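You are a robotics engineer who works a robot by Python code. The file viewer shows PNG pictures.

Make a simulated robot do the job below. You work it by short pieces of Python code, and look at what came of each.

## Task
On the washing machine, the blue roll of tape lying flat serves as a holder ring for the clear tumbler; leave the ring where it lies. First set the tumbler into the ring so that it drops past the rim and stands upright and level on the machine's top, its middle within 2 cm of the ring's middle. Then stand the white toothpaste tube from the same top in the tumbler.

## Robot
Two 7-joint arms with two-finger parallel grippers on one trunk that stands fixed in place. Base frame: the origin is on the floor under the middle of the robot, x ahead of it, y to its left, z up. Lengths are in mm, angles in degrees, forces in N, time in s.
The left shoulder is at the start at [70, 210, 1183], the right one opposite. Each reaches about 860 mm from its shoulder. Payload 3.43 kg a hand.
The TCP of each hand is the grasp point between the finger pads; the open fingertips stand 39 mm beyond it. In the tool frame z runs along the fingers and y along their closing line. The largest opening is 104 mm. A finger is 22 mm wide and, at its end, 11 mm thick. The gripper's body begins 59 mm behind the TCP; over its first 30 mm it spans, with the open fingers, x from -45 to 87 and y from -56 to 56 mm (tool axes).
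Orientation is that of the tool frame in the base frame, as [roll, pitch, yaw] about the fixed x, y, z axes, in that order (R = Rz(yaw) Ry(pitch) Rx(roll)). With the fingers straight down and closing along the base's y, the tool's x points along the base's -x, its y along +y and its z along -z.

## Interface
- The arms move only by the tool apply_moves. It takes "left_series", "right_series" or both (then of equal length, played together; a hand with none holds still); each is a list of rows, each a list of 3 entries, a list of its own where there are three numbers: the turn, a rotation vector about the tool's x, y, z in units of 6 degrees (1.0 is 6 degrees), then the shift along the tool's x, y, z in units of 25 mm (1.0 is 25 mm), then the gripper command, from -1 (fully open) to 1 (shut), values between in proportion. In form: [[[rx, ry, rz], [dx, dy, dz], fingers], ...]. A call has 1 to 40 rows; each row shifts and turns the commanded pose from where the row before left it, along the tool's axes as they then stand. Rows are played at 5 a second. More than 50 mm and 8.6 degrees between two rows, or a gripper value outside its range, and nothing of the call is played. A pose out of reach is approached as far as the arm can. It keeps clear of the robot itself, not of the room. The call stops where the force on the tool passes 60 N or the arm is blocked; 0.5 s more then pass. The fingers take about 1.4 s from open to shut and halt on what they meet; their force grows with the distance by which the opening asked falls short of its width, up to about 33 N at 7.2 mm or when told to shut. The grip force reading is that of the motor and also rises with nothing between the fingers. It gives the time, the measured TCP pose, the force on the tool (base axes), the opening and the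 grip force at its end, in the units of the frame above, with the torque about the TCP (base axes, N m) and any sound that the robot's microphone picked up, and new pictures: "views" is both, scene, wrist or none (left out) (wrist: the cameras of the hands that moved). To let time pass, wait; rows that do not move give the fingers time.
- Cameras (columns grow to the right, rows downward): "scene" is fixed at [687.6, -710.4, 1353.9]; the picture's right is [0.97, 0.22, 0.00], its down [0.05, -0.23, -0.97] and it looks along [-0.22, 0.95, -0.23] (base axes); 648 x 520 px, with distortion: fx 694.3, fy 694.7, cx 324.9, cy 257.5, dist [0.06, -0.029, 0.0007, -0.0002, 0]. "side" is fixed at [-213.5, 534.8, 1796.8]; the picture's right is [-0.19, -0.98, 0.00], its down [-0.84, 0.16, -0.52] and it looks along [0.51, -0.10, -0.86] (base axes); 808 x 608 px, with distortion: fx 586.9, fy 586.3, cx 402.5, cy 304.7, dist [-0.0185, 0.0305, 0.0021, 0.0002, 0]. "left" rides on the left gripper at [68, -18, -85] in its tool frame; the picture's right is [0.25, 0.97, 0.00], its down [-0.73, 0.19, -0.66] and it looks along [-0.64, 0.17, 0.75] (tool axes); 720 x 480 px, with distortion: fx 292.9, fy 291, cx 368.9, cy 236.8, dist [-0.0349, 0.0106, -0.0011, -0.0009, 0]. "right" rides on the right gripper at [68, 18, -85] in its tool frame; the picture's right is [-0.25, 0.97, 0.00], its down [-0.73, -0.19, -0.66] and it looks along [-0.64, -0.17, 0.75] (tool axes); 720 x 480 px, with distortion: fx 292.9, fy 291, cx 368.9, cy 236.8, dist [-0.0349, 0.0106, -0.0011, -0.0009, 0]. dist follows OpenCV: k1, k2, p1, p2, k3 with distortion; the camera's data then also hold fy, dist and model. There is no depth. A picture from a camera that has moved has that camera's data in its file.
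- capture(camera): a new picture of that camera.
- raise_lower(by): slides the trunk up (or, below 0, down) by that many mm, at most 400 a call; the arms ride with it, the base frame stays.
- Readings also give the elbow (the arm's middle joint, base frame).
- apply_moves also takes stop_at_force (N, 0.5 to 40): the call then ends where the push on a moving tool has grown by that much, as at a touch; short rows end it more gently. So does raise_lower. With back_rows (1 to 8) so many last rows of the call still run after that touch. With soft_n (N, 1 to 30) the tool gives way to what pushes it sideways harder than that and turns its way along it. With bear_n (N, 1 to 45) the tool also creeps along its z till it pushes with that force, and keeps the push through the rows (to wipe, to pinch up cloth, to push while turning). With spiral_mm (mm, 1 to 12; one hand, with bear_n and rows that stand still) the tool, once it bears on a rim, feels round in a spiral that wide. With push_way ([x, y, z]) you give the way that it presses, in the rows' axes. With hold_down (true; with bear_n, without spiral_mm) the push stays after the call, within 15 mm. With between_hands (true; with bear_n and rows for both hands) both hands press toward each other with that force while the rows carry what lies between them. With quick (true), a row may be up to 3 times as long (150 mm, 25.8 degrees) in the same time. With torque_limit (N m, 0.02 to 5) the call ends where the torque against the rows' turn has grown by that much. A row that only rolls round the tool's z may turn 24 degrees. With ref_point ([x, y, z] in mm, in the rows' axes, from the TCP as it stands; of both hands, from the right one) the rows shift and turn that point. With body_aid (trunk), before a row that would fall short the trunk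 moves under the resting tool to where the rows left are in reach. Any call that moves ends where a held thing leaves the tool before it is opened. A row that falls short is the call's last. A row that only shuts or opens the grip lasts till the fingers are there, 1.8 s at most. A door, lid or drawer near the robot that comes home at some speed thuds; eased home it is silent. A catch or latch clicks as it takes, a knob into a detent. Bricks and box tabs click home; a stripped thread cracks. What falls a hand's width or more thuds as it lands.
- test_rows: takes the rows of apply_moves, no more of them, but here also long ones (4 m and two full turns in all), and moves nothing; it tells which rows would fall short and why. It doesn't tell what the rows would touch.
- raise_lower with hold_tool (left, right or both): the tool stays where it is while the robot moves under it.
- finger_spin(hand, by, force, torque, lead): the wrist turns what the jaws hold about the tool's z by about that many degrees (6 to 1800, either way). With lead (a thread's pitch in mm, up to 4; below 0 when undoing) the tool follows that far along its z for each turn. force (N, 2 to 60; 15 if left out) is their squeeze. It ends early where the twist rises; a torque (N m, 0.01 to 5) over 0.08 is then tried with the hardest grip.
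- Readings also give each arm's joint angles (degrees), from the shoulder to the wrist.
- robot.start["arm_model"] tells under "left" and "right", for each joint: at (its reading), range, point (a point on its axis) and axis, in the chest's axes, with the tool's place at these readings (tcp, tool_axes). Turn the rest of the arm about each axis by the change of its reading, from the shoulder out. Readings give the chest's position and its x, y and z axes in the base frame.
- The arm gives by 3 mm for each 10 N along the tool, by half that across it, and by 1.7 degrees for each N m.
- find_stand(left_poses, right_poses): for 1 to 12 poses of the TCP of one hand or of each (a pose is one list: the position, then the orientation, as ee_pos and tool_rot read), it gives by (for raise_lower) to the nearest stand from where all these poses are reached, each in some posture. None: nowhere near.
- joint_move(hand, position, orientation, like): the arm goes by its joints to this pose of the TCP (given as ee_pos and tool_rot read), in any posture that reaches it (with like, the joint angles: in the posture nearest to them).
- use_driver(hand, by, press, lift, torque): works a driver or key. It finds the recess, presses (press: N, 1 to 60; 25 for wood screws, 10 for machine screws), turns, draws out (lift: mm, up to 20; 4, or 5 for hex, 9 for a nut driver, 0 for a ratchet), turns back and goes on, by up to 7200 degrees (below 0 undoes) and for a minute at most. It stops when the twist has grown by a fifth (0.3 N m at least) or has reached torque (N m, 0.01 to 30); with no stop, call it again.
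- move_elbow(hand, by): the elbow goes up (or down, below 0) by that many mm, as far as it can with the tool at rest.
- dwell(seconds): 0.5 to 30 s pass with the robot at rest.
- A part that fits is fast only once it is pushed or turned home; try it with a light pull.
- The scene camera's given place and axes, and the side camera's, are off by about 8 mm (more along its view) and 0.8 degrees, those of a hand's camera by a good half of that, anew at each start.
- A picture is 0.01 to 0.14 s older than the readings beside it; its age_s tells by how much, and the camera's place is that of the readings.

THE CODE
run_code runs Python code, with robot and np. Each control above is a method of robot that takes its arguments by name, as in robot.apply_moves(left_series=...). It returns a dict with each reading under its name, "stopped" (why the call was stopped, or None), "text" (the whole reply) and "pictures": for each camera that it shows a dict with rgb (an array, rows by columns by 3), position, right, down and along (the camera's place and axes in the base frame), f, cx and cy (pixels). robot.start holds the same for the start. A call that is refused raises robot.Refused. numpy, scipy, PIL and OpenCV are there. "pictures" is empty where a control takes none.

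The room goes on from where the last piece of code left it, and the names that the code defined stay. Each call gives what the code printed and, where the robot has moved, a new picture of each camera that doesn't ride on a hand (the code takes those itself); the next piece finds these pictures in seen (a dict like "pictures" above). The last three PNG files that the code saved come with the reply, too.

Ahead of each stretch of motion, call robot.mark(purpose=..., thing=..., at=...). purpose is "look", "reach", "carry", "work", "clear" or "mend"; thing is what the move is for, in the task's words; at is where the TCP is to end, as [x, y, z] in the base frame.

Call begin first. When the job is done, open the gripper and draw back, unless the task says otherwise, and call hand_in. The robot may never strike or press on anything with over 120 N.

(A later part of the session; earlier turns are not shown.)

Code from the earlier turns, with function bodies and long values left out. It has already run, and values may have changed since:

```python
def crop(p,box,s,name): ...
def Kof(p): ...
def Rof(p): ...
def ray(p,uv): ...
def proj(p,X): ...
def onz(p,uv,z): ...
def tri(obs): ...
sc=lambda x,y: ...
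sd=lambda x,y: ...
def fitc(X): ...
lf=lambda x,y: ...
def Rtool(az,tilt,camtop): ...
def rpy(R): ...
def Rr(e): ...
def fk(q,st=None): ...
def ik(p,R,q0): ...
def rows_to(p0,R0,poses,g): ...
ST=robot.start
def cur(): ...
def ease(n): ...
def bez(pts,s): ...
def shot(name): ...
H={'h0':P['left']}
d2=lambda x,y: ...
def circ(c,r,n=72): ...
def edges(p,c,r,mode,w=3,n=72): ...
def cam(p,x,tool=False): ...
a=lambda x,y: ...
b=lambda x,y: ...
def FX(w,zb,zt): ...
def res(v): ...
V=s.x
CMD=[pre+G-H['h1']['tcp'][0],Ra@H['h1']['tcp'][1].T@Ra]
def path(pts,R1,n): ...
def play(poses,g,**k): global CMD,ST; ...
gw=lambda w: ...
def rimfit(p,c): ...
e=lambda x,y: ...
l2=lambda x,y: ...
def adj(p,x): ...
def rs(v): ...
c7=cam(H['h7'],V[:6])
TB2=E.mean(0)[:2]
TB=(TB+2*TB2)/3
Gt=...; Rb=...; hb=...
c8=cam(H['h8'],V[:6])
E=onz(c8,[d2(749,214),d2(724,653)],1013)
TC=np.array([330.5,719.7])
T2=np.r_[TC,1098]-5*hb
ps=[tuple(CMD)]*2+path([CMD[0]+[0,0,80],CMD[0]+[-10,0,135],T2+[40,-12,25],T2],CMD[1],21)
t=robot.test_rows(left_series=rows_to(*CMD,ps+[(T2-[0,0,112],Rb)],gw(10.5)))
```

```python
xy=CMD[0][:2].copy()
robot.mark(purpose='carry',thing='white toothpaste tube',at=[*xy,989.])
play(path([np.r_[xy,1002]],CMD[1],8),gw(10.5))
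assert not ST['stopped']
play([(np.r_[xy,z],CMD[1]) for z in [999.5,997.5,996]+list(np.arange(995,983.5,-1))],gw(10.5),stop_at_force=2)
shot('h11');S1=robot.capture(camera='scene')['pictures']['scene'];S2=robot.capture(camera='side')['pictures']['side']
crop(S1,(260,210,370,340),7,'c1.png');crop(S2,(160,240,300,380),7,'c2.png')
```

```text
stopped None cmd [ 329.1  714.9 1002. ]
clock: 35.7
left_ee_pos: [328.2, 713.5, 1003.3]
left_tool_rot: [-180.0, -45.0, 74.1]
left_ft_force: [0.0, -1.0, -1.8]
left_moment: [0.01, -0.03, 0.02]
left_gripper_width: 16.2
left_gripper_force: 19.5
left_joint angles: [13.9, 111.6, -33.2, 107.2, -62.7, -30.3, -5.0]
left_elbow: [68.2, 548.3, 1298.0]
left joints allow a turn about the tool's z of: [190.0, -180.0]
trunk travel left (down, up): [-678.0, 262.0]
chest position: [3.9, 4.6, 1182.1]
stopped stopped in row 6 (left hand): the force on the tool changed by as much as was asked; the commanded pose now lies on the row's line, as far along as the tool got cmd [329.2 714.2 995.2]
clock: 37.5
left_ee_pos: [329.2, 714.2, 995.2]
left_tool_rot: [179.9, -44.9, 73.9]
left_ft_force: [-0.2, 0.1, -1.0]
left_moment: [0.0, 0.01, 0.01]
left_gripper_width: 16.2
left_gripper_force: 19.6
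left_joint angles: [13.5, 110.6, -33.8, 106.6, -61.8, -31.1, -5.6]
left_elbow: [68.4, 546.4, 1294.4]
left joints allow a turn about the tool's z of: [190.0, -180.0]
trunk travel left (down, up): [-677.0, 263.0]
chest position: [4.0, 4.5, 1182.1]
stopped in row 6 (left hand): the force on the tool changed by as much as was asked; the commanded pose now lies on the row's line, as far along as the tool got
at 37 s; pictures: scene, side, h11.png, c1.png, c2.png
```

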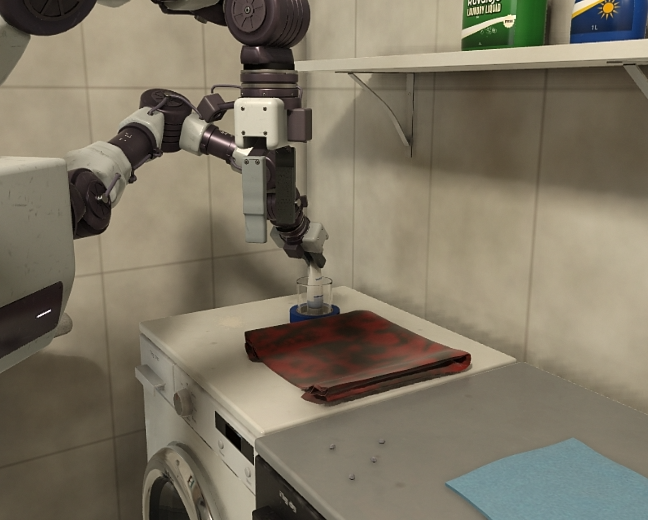

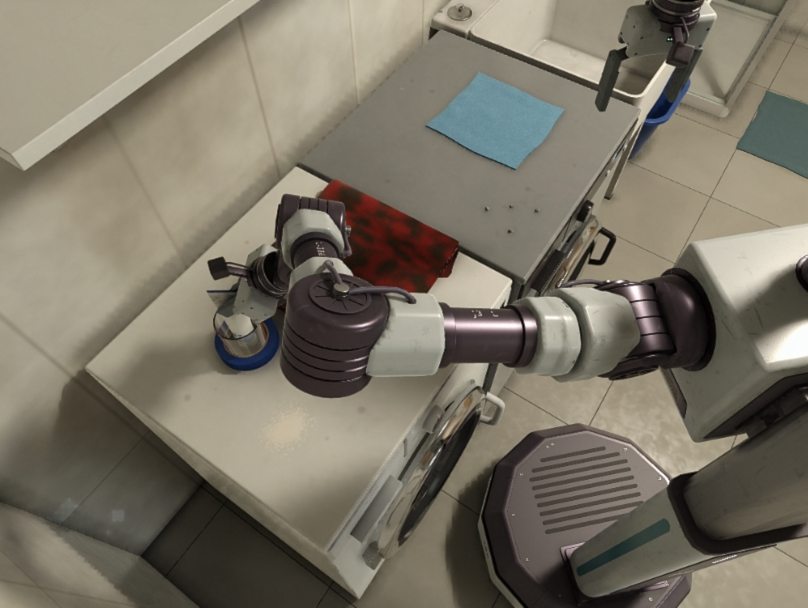

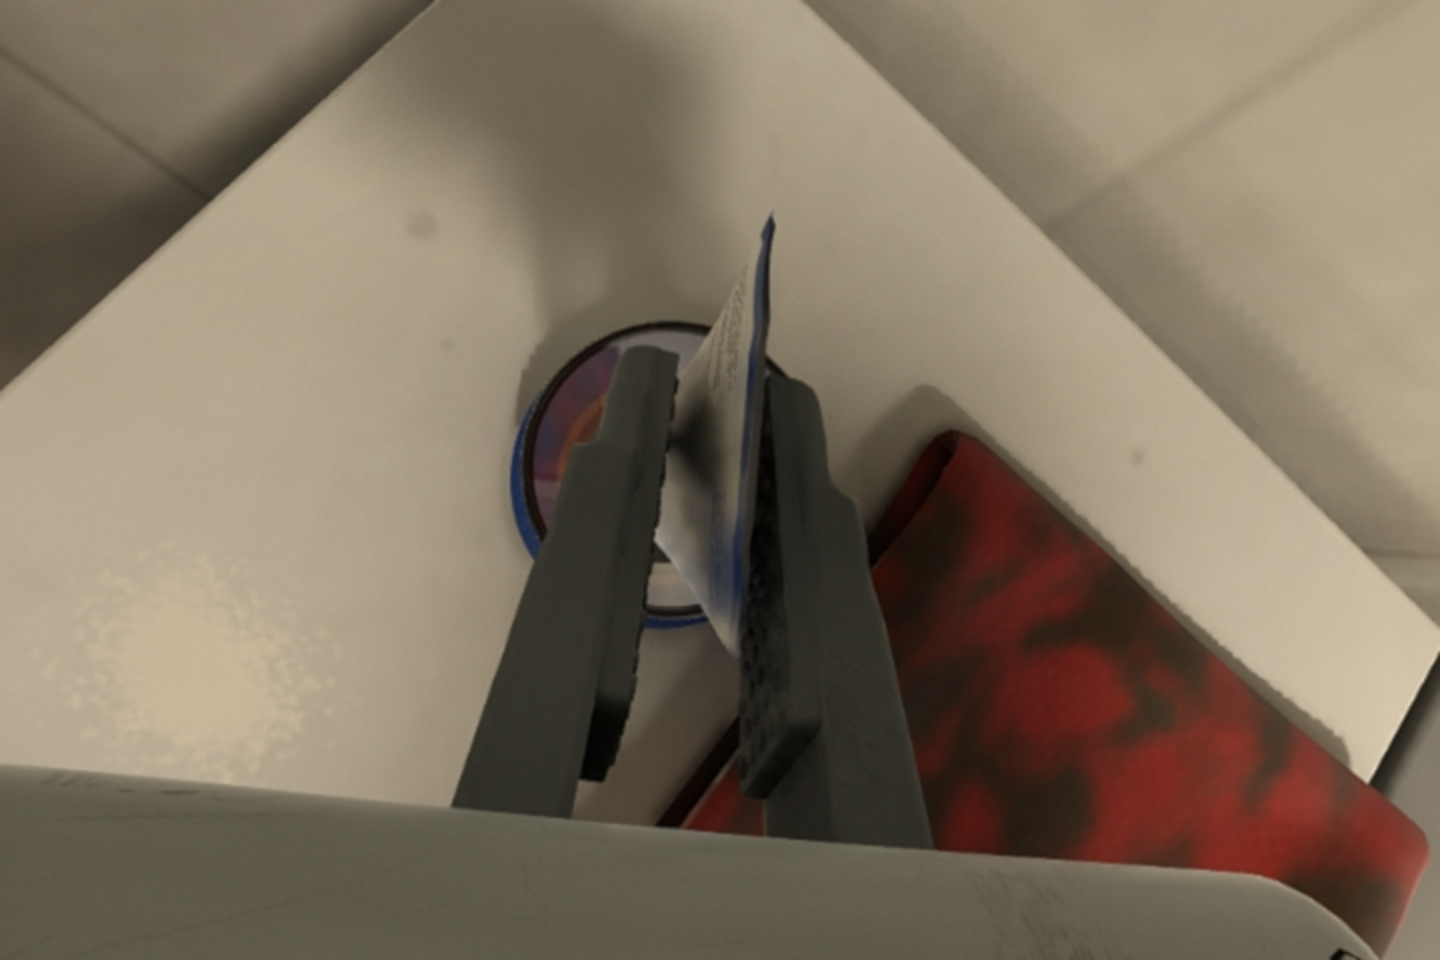

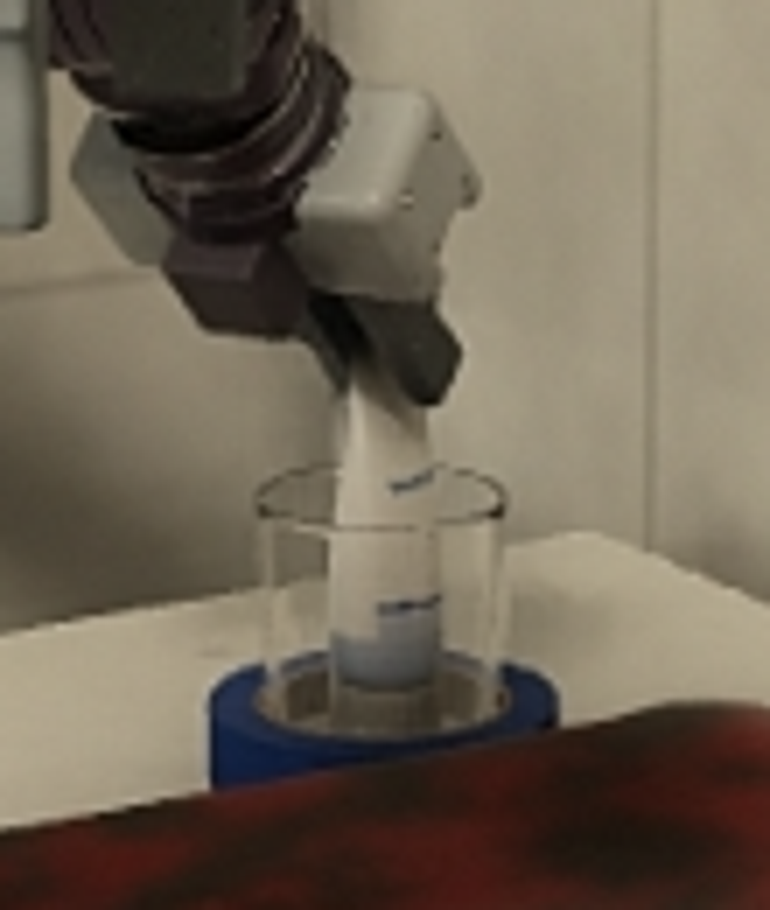

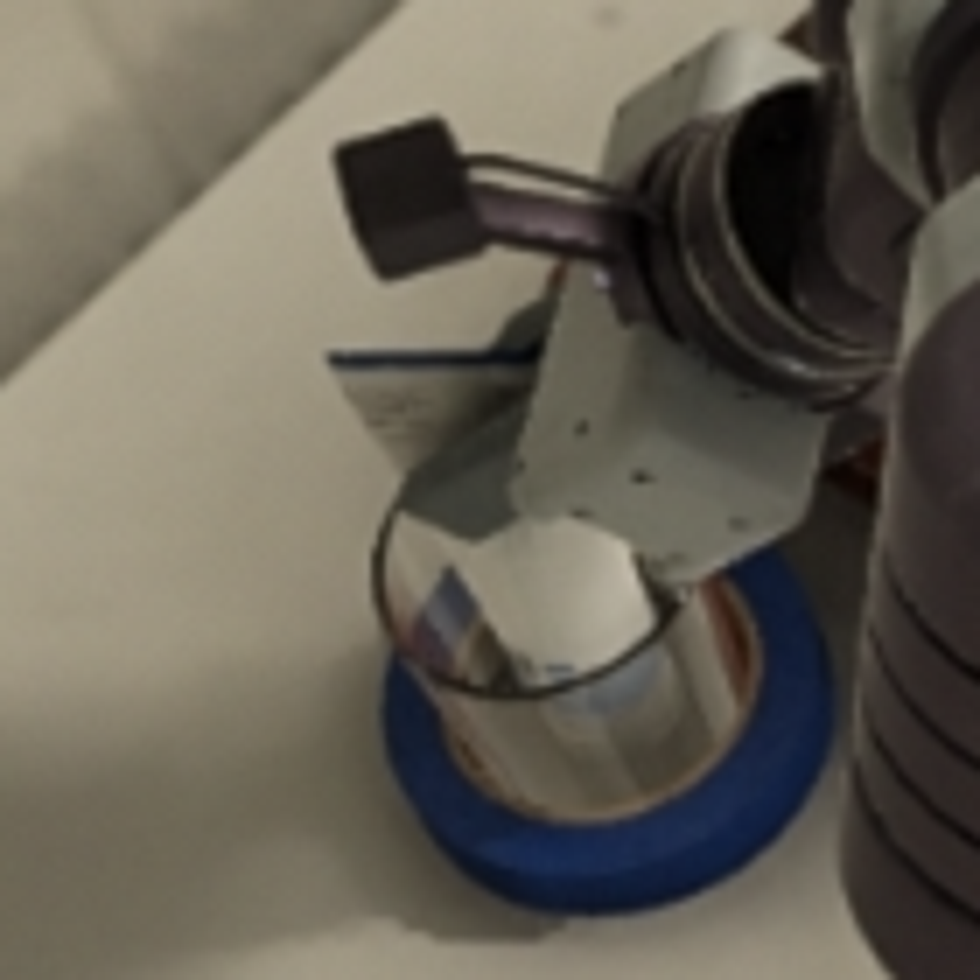

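```python
r=robot.capture(camera='left');print([k for k in r])
if 'left_ft_force' in r:
    F=np.array([robot.capture(camera='left')['left_ft_force'] for _ in range(12)]);print(F.mean(0),F.std(0))
if 'left_ft_force' not in r or F.std(0).max()<0.05:
    print(robot.dwell(seconds=0.8)['text'])
```

```text
['stopped', 'text', 'taken', 'pictures']
clock: 38.2
left_ee_pos: [328.8, 714.1, 995.5]
left_tool_rot: [179.9, -44.9, 73.9]
left_ft_force: [-0.2, 0.6, -2.0]
left_mean force: [0.09, -0.07, -1.4]
left_moment: [-0.02, -0.02, 0.02]
left_gripper_width: 16.2
left_gripper_force: 20.1
left_joint angles: [13.6, 110.7, -33.9, 106.7, -61.7, -31.1, -5.5]
left_elbow: [68.1, 544.4, 1293.7]
right_ee_pos: [444.5, 43.4, 1232.3]
right_tool_rot: [-180.0, -0.2, -180.0]
right_ft_force: [0.1, -0.5, -0.1]
right_mean force: [0.0, -0.21, -0.08]
right_moment: [0.01, -0.01, 0.01]
right_gripper_width: 103.9
right_gripper_force: 0.0
right_joint angles: [144.1, -5.5, -109.3, 75.4, -83.9, 57.9, 164.3]
right_elbow: [285.6, -147.7, 1459.2]
trunk travel left (down, up): [-677.0, 263.0]
chest position: [3.9, 4.5, 1182.1]
chest axes: [[1.0, 0.0, -0.0027], [0.0, 1.0, -0.003], [0.0027, 0.003, 1.0]]
at 38 s; pictures: scene, side
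```

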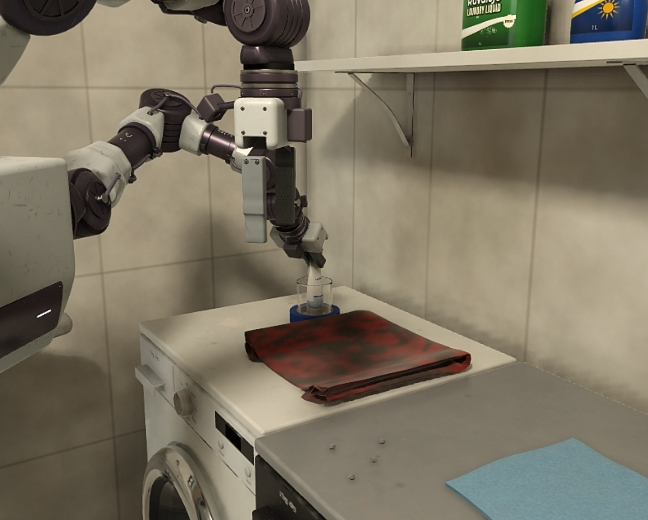

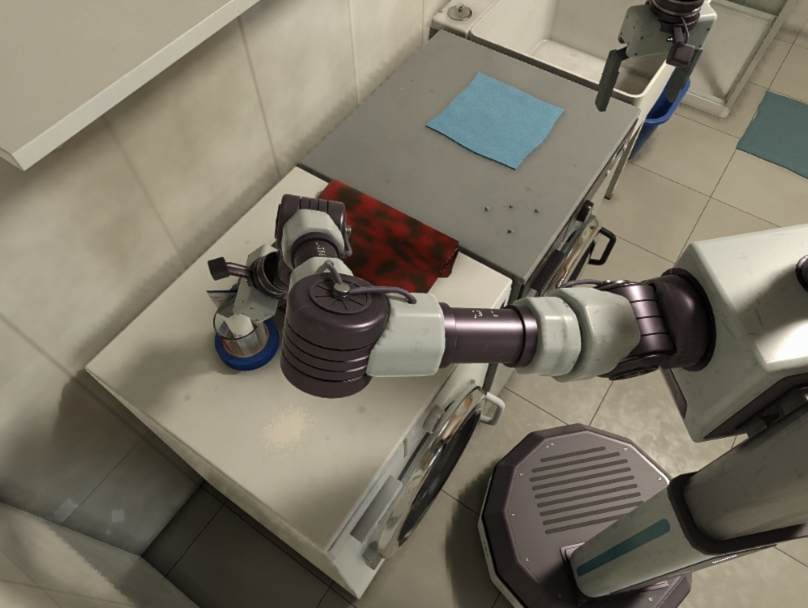

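```python
robot.mark(purpose='carry',thing='white toothpaste tube',at=[*xy,990.])
play([(CMD[0]-[0,0,d],CMD[1]) for d in np.arange(1,11.5,1)],gw(10.5),stop_at_force=3)
shot('h12')
```

```text
stopped stopped in row 3 (left hand): the force on the tool changed by as much as was asked; the commanded pose now lies on the row's line, as far along as the tool got cmd [328.1 713.3 996.2]
clock: 39.4
left_ee_pos: [328.1, 713.3, 996.2]
left_tool_rot: [179.8, -44.9, 73.9]
left_ft_force: [0.8, -0.2, -0.9]
left_moment: [-0.02, 0.02, 0.0]
left_gripper_width: 16.2
left_gripper_force: 20.2
left_joint angles: [13.7, 110.8, -34.1, 106.8, -61.6, -31.1, -5.4]
left_elbow: [68.3, 547.5, 1294.5]
left joints allow a turn about the tool's z of: [190.0, -180.0]
trunk travel left (down, up): [-677.0, 263.0]
chest position: [4.0, 4.5, 1182.1]
stopped in row 3 (left hand): the force on the tool changed by as much as was asked; the commanded pose now lies on the row's line, as far along as the tool got
at 39 s; pictures: scene, side, h12.png
```

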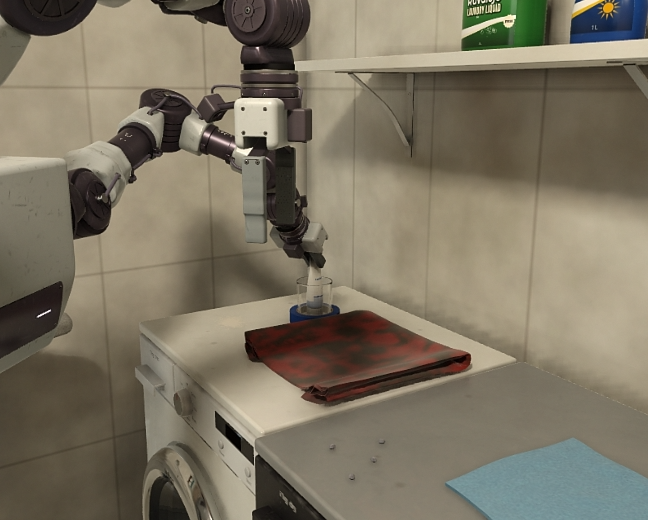

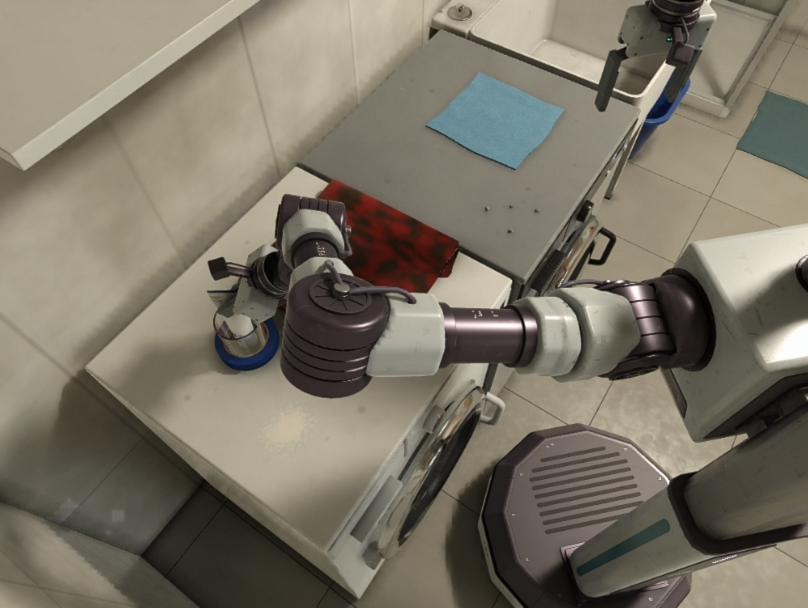

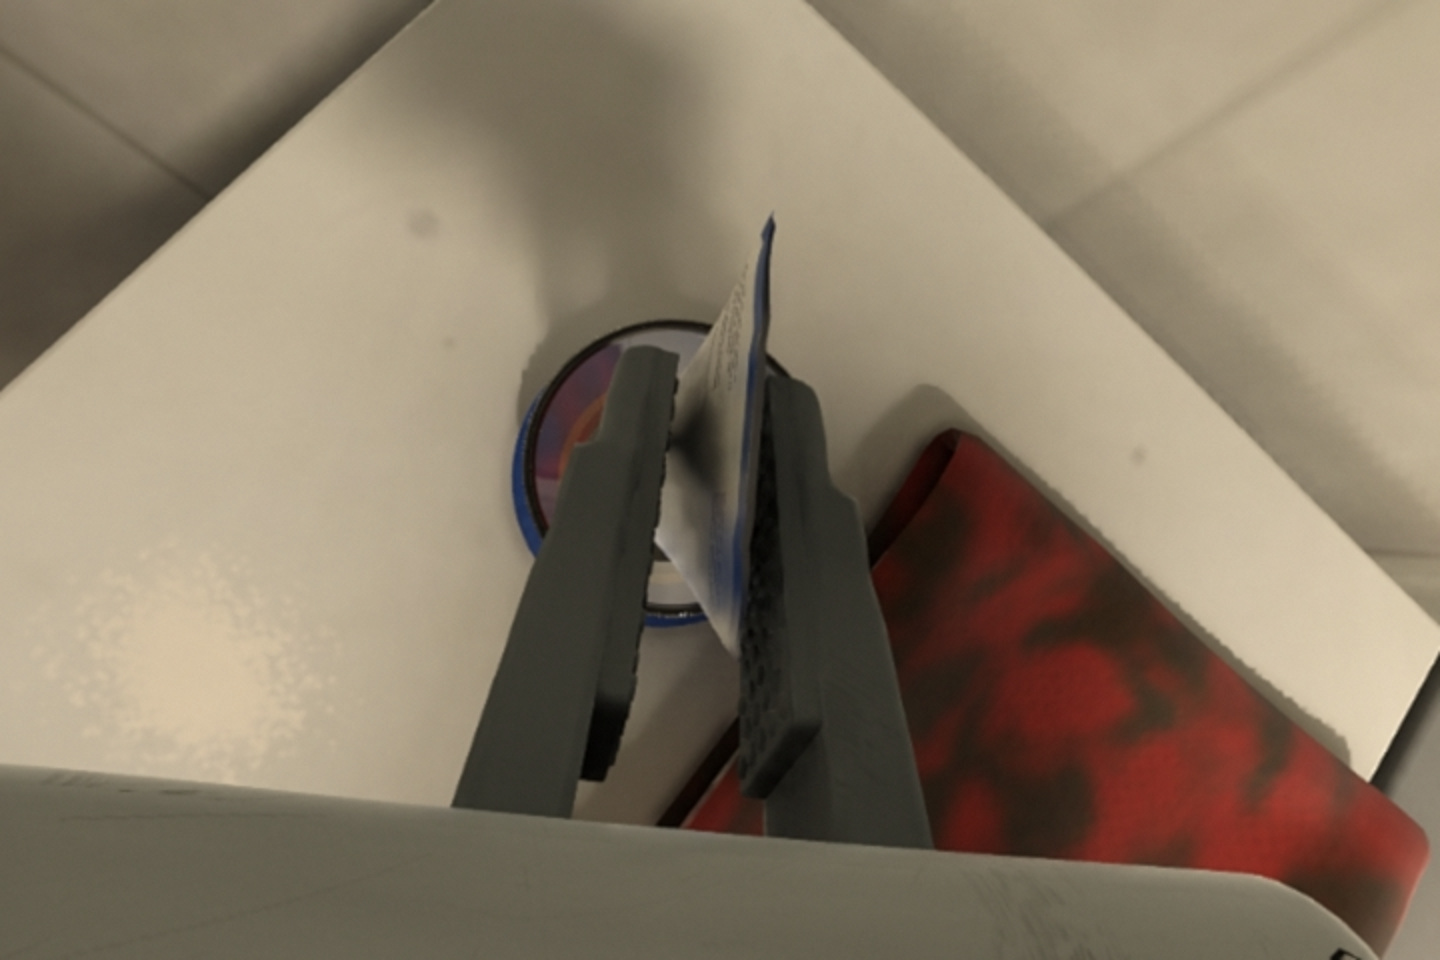

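```python
low=CMD[0]-[0,0,1.5];out=low-125*Rb[:,2]+[0,0,20]
ps=[(low,CMD[1])]*7+[(low+(out-low)*s,CMD[1]) for s in ease(9)]
gs=[gw(w) for w in [10.5,15,20,28,40,52,64]+[72]*9]
t=robot.test_rows(left_series=rows_to(*CMD,ps,gs));print(t['text'])
if 'every row' in t['text']:
    robot.mark(purpose='clear',thing='white toothpaste tube',at=out.tolist())
    play(ps,gs);p=shot('h13')
    print('rim',rimfit(p,[331,720,939]))
    cc=cam(p,V[:6]);ed=edges(cc,V[10:13],56,'fromblue');f=fitc(onz(cc,ed,V[12]));print('ring',f[:2],f[2].std())
    S1=robot.capture(camera='scene')['pictures']['scene'];S2=robot.capture(camera='side')['pictures']['side']
    crop(S1,(260,210,370,340),7,'c1.png');crop(S2,(160,240,300,380),7,'c2.png')
```

```text
every row is in reach
stopped None cmd [ 303.7  628.3 1103.1]
clock: 43.5
left_ee_pos: [302.4, 628.4, 1103.2]
left_tool_rot: [-179.9, -45.3, 74.0]
left_ft_force: [0.2, 0.2, 0.0]
left_moment: [0.0, 0.01, 0.01]
left_gripper_width: 72.2
left_gripper_force: 0.1
left_joint angles: [10.6, 131.2, -23.4, 127.2, -69.0, -17.8, 15.5]
left_elbow: [56.3, 483.4, 1409.3]
left joints allow a turn about the tool's z of: [180.0, -150.0]
trunk travel left (down, up): [-677.0, 263.0]
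chest position: [3.7, 3.9, 1182.0]
rim [330.19691255 718.6115463  938.74140337]
ring (array([330.8, 718.2]), np.float64(111.9)) 0.8588309866209108
at 43 s; pictures: scene, side, h13.png, c1.png, c2.png
```

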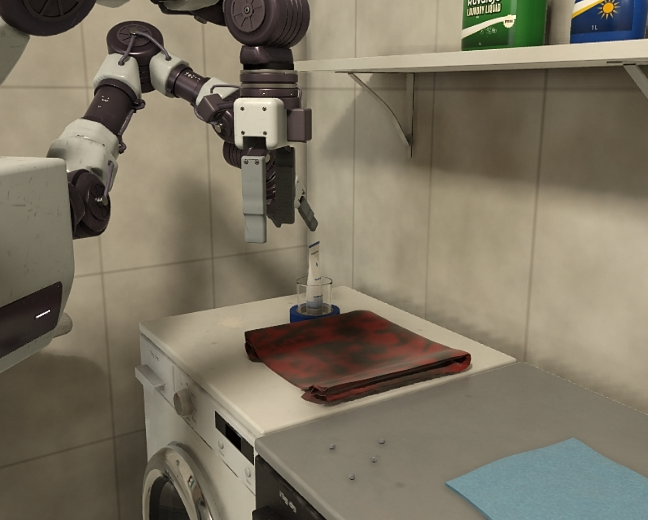

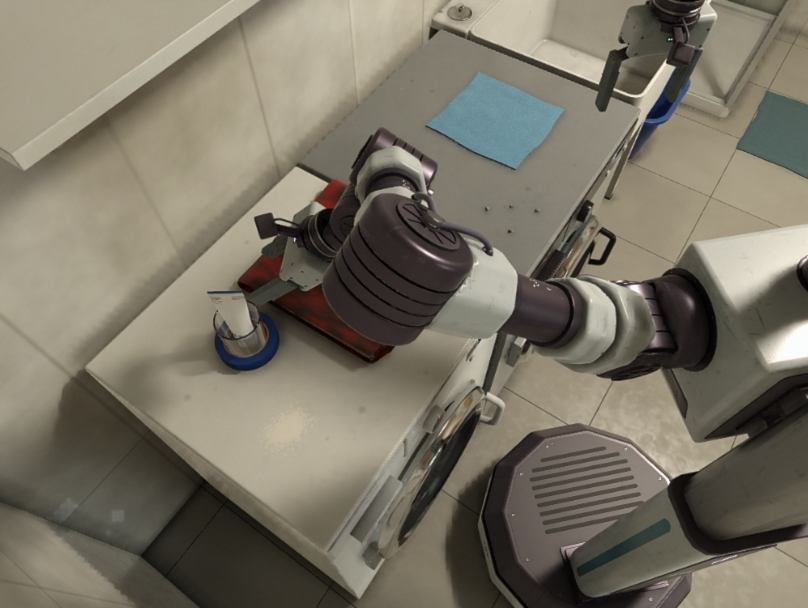

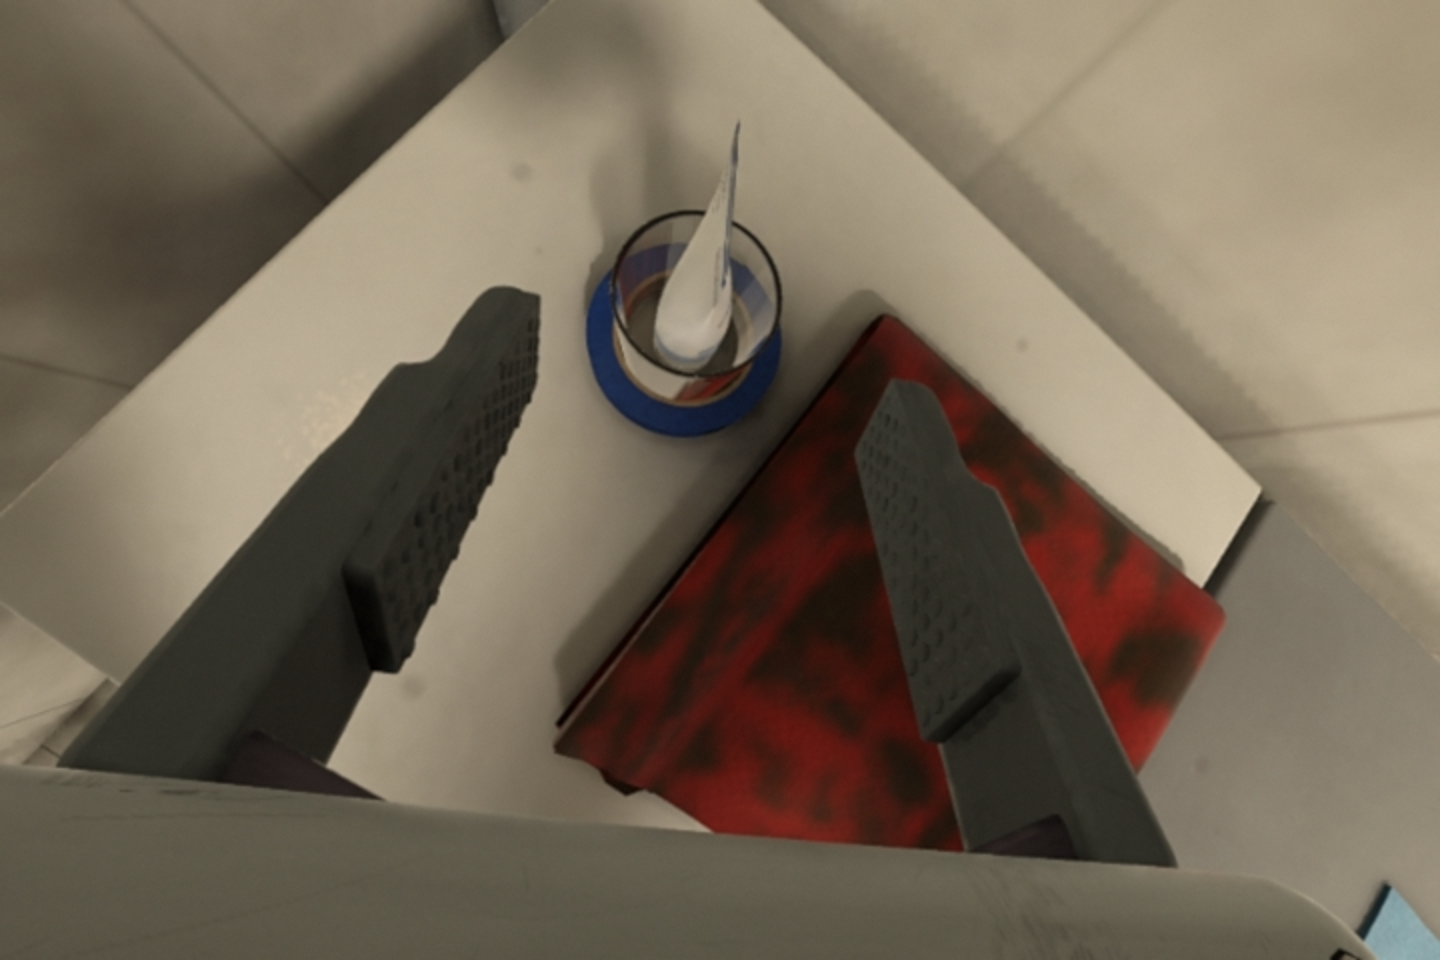

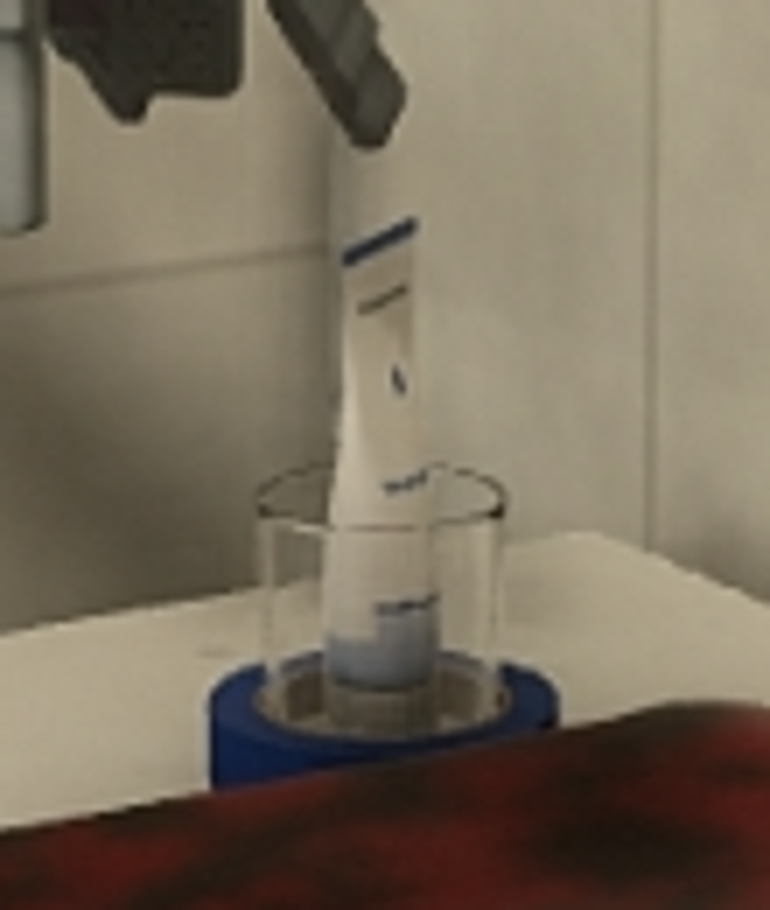

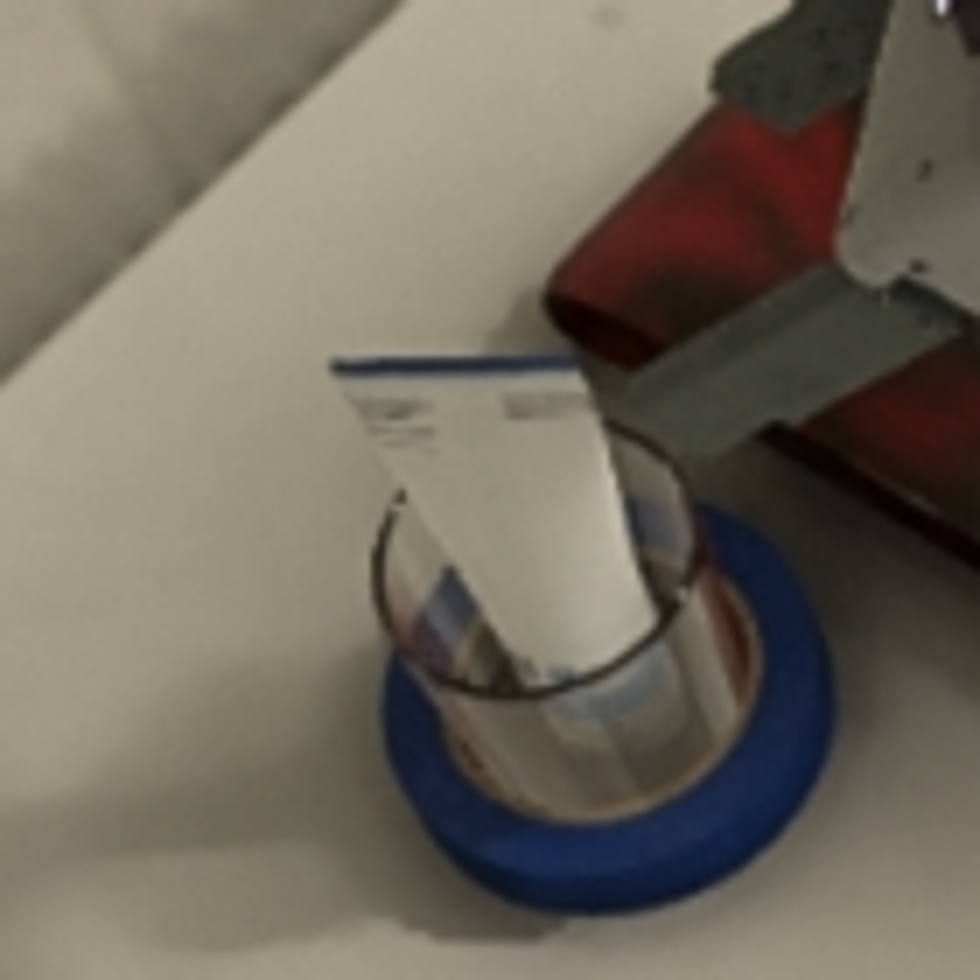

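Request:
hand_in()

```text
Handed in.
```

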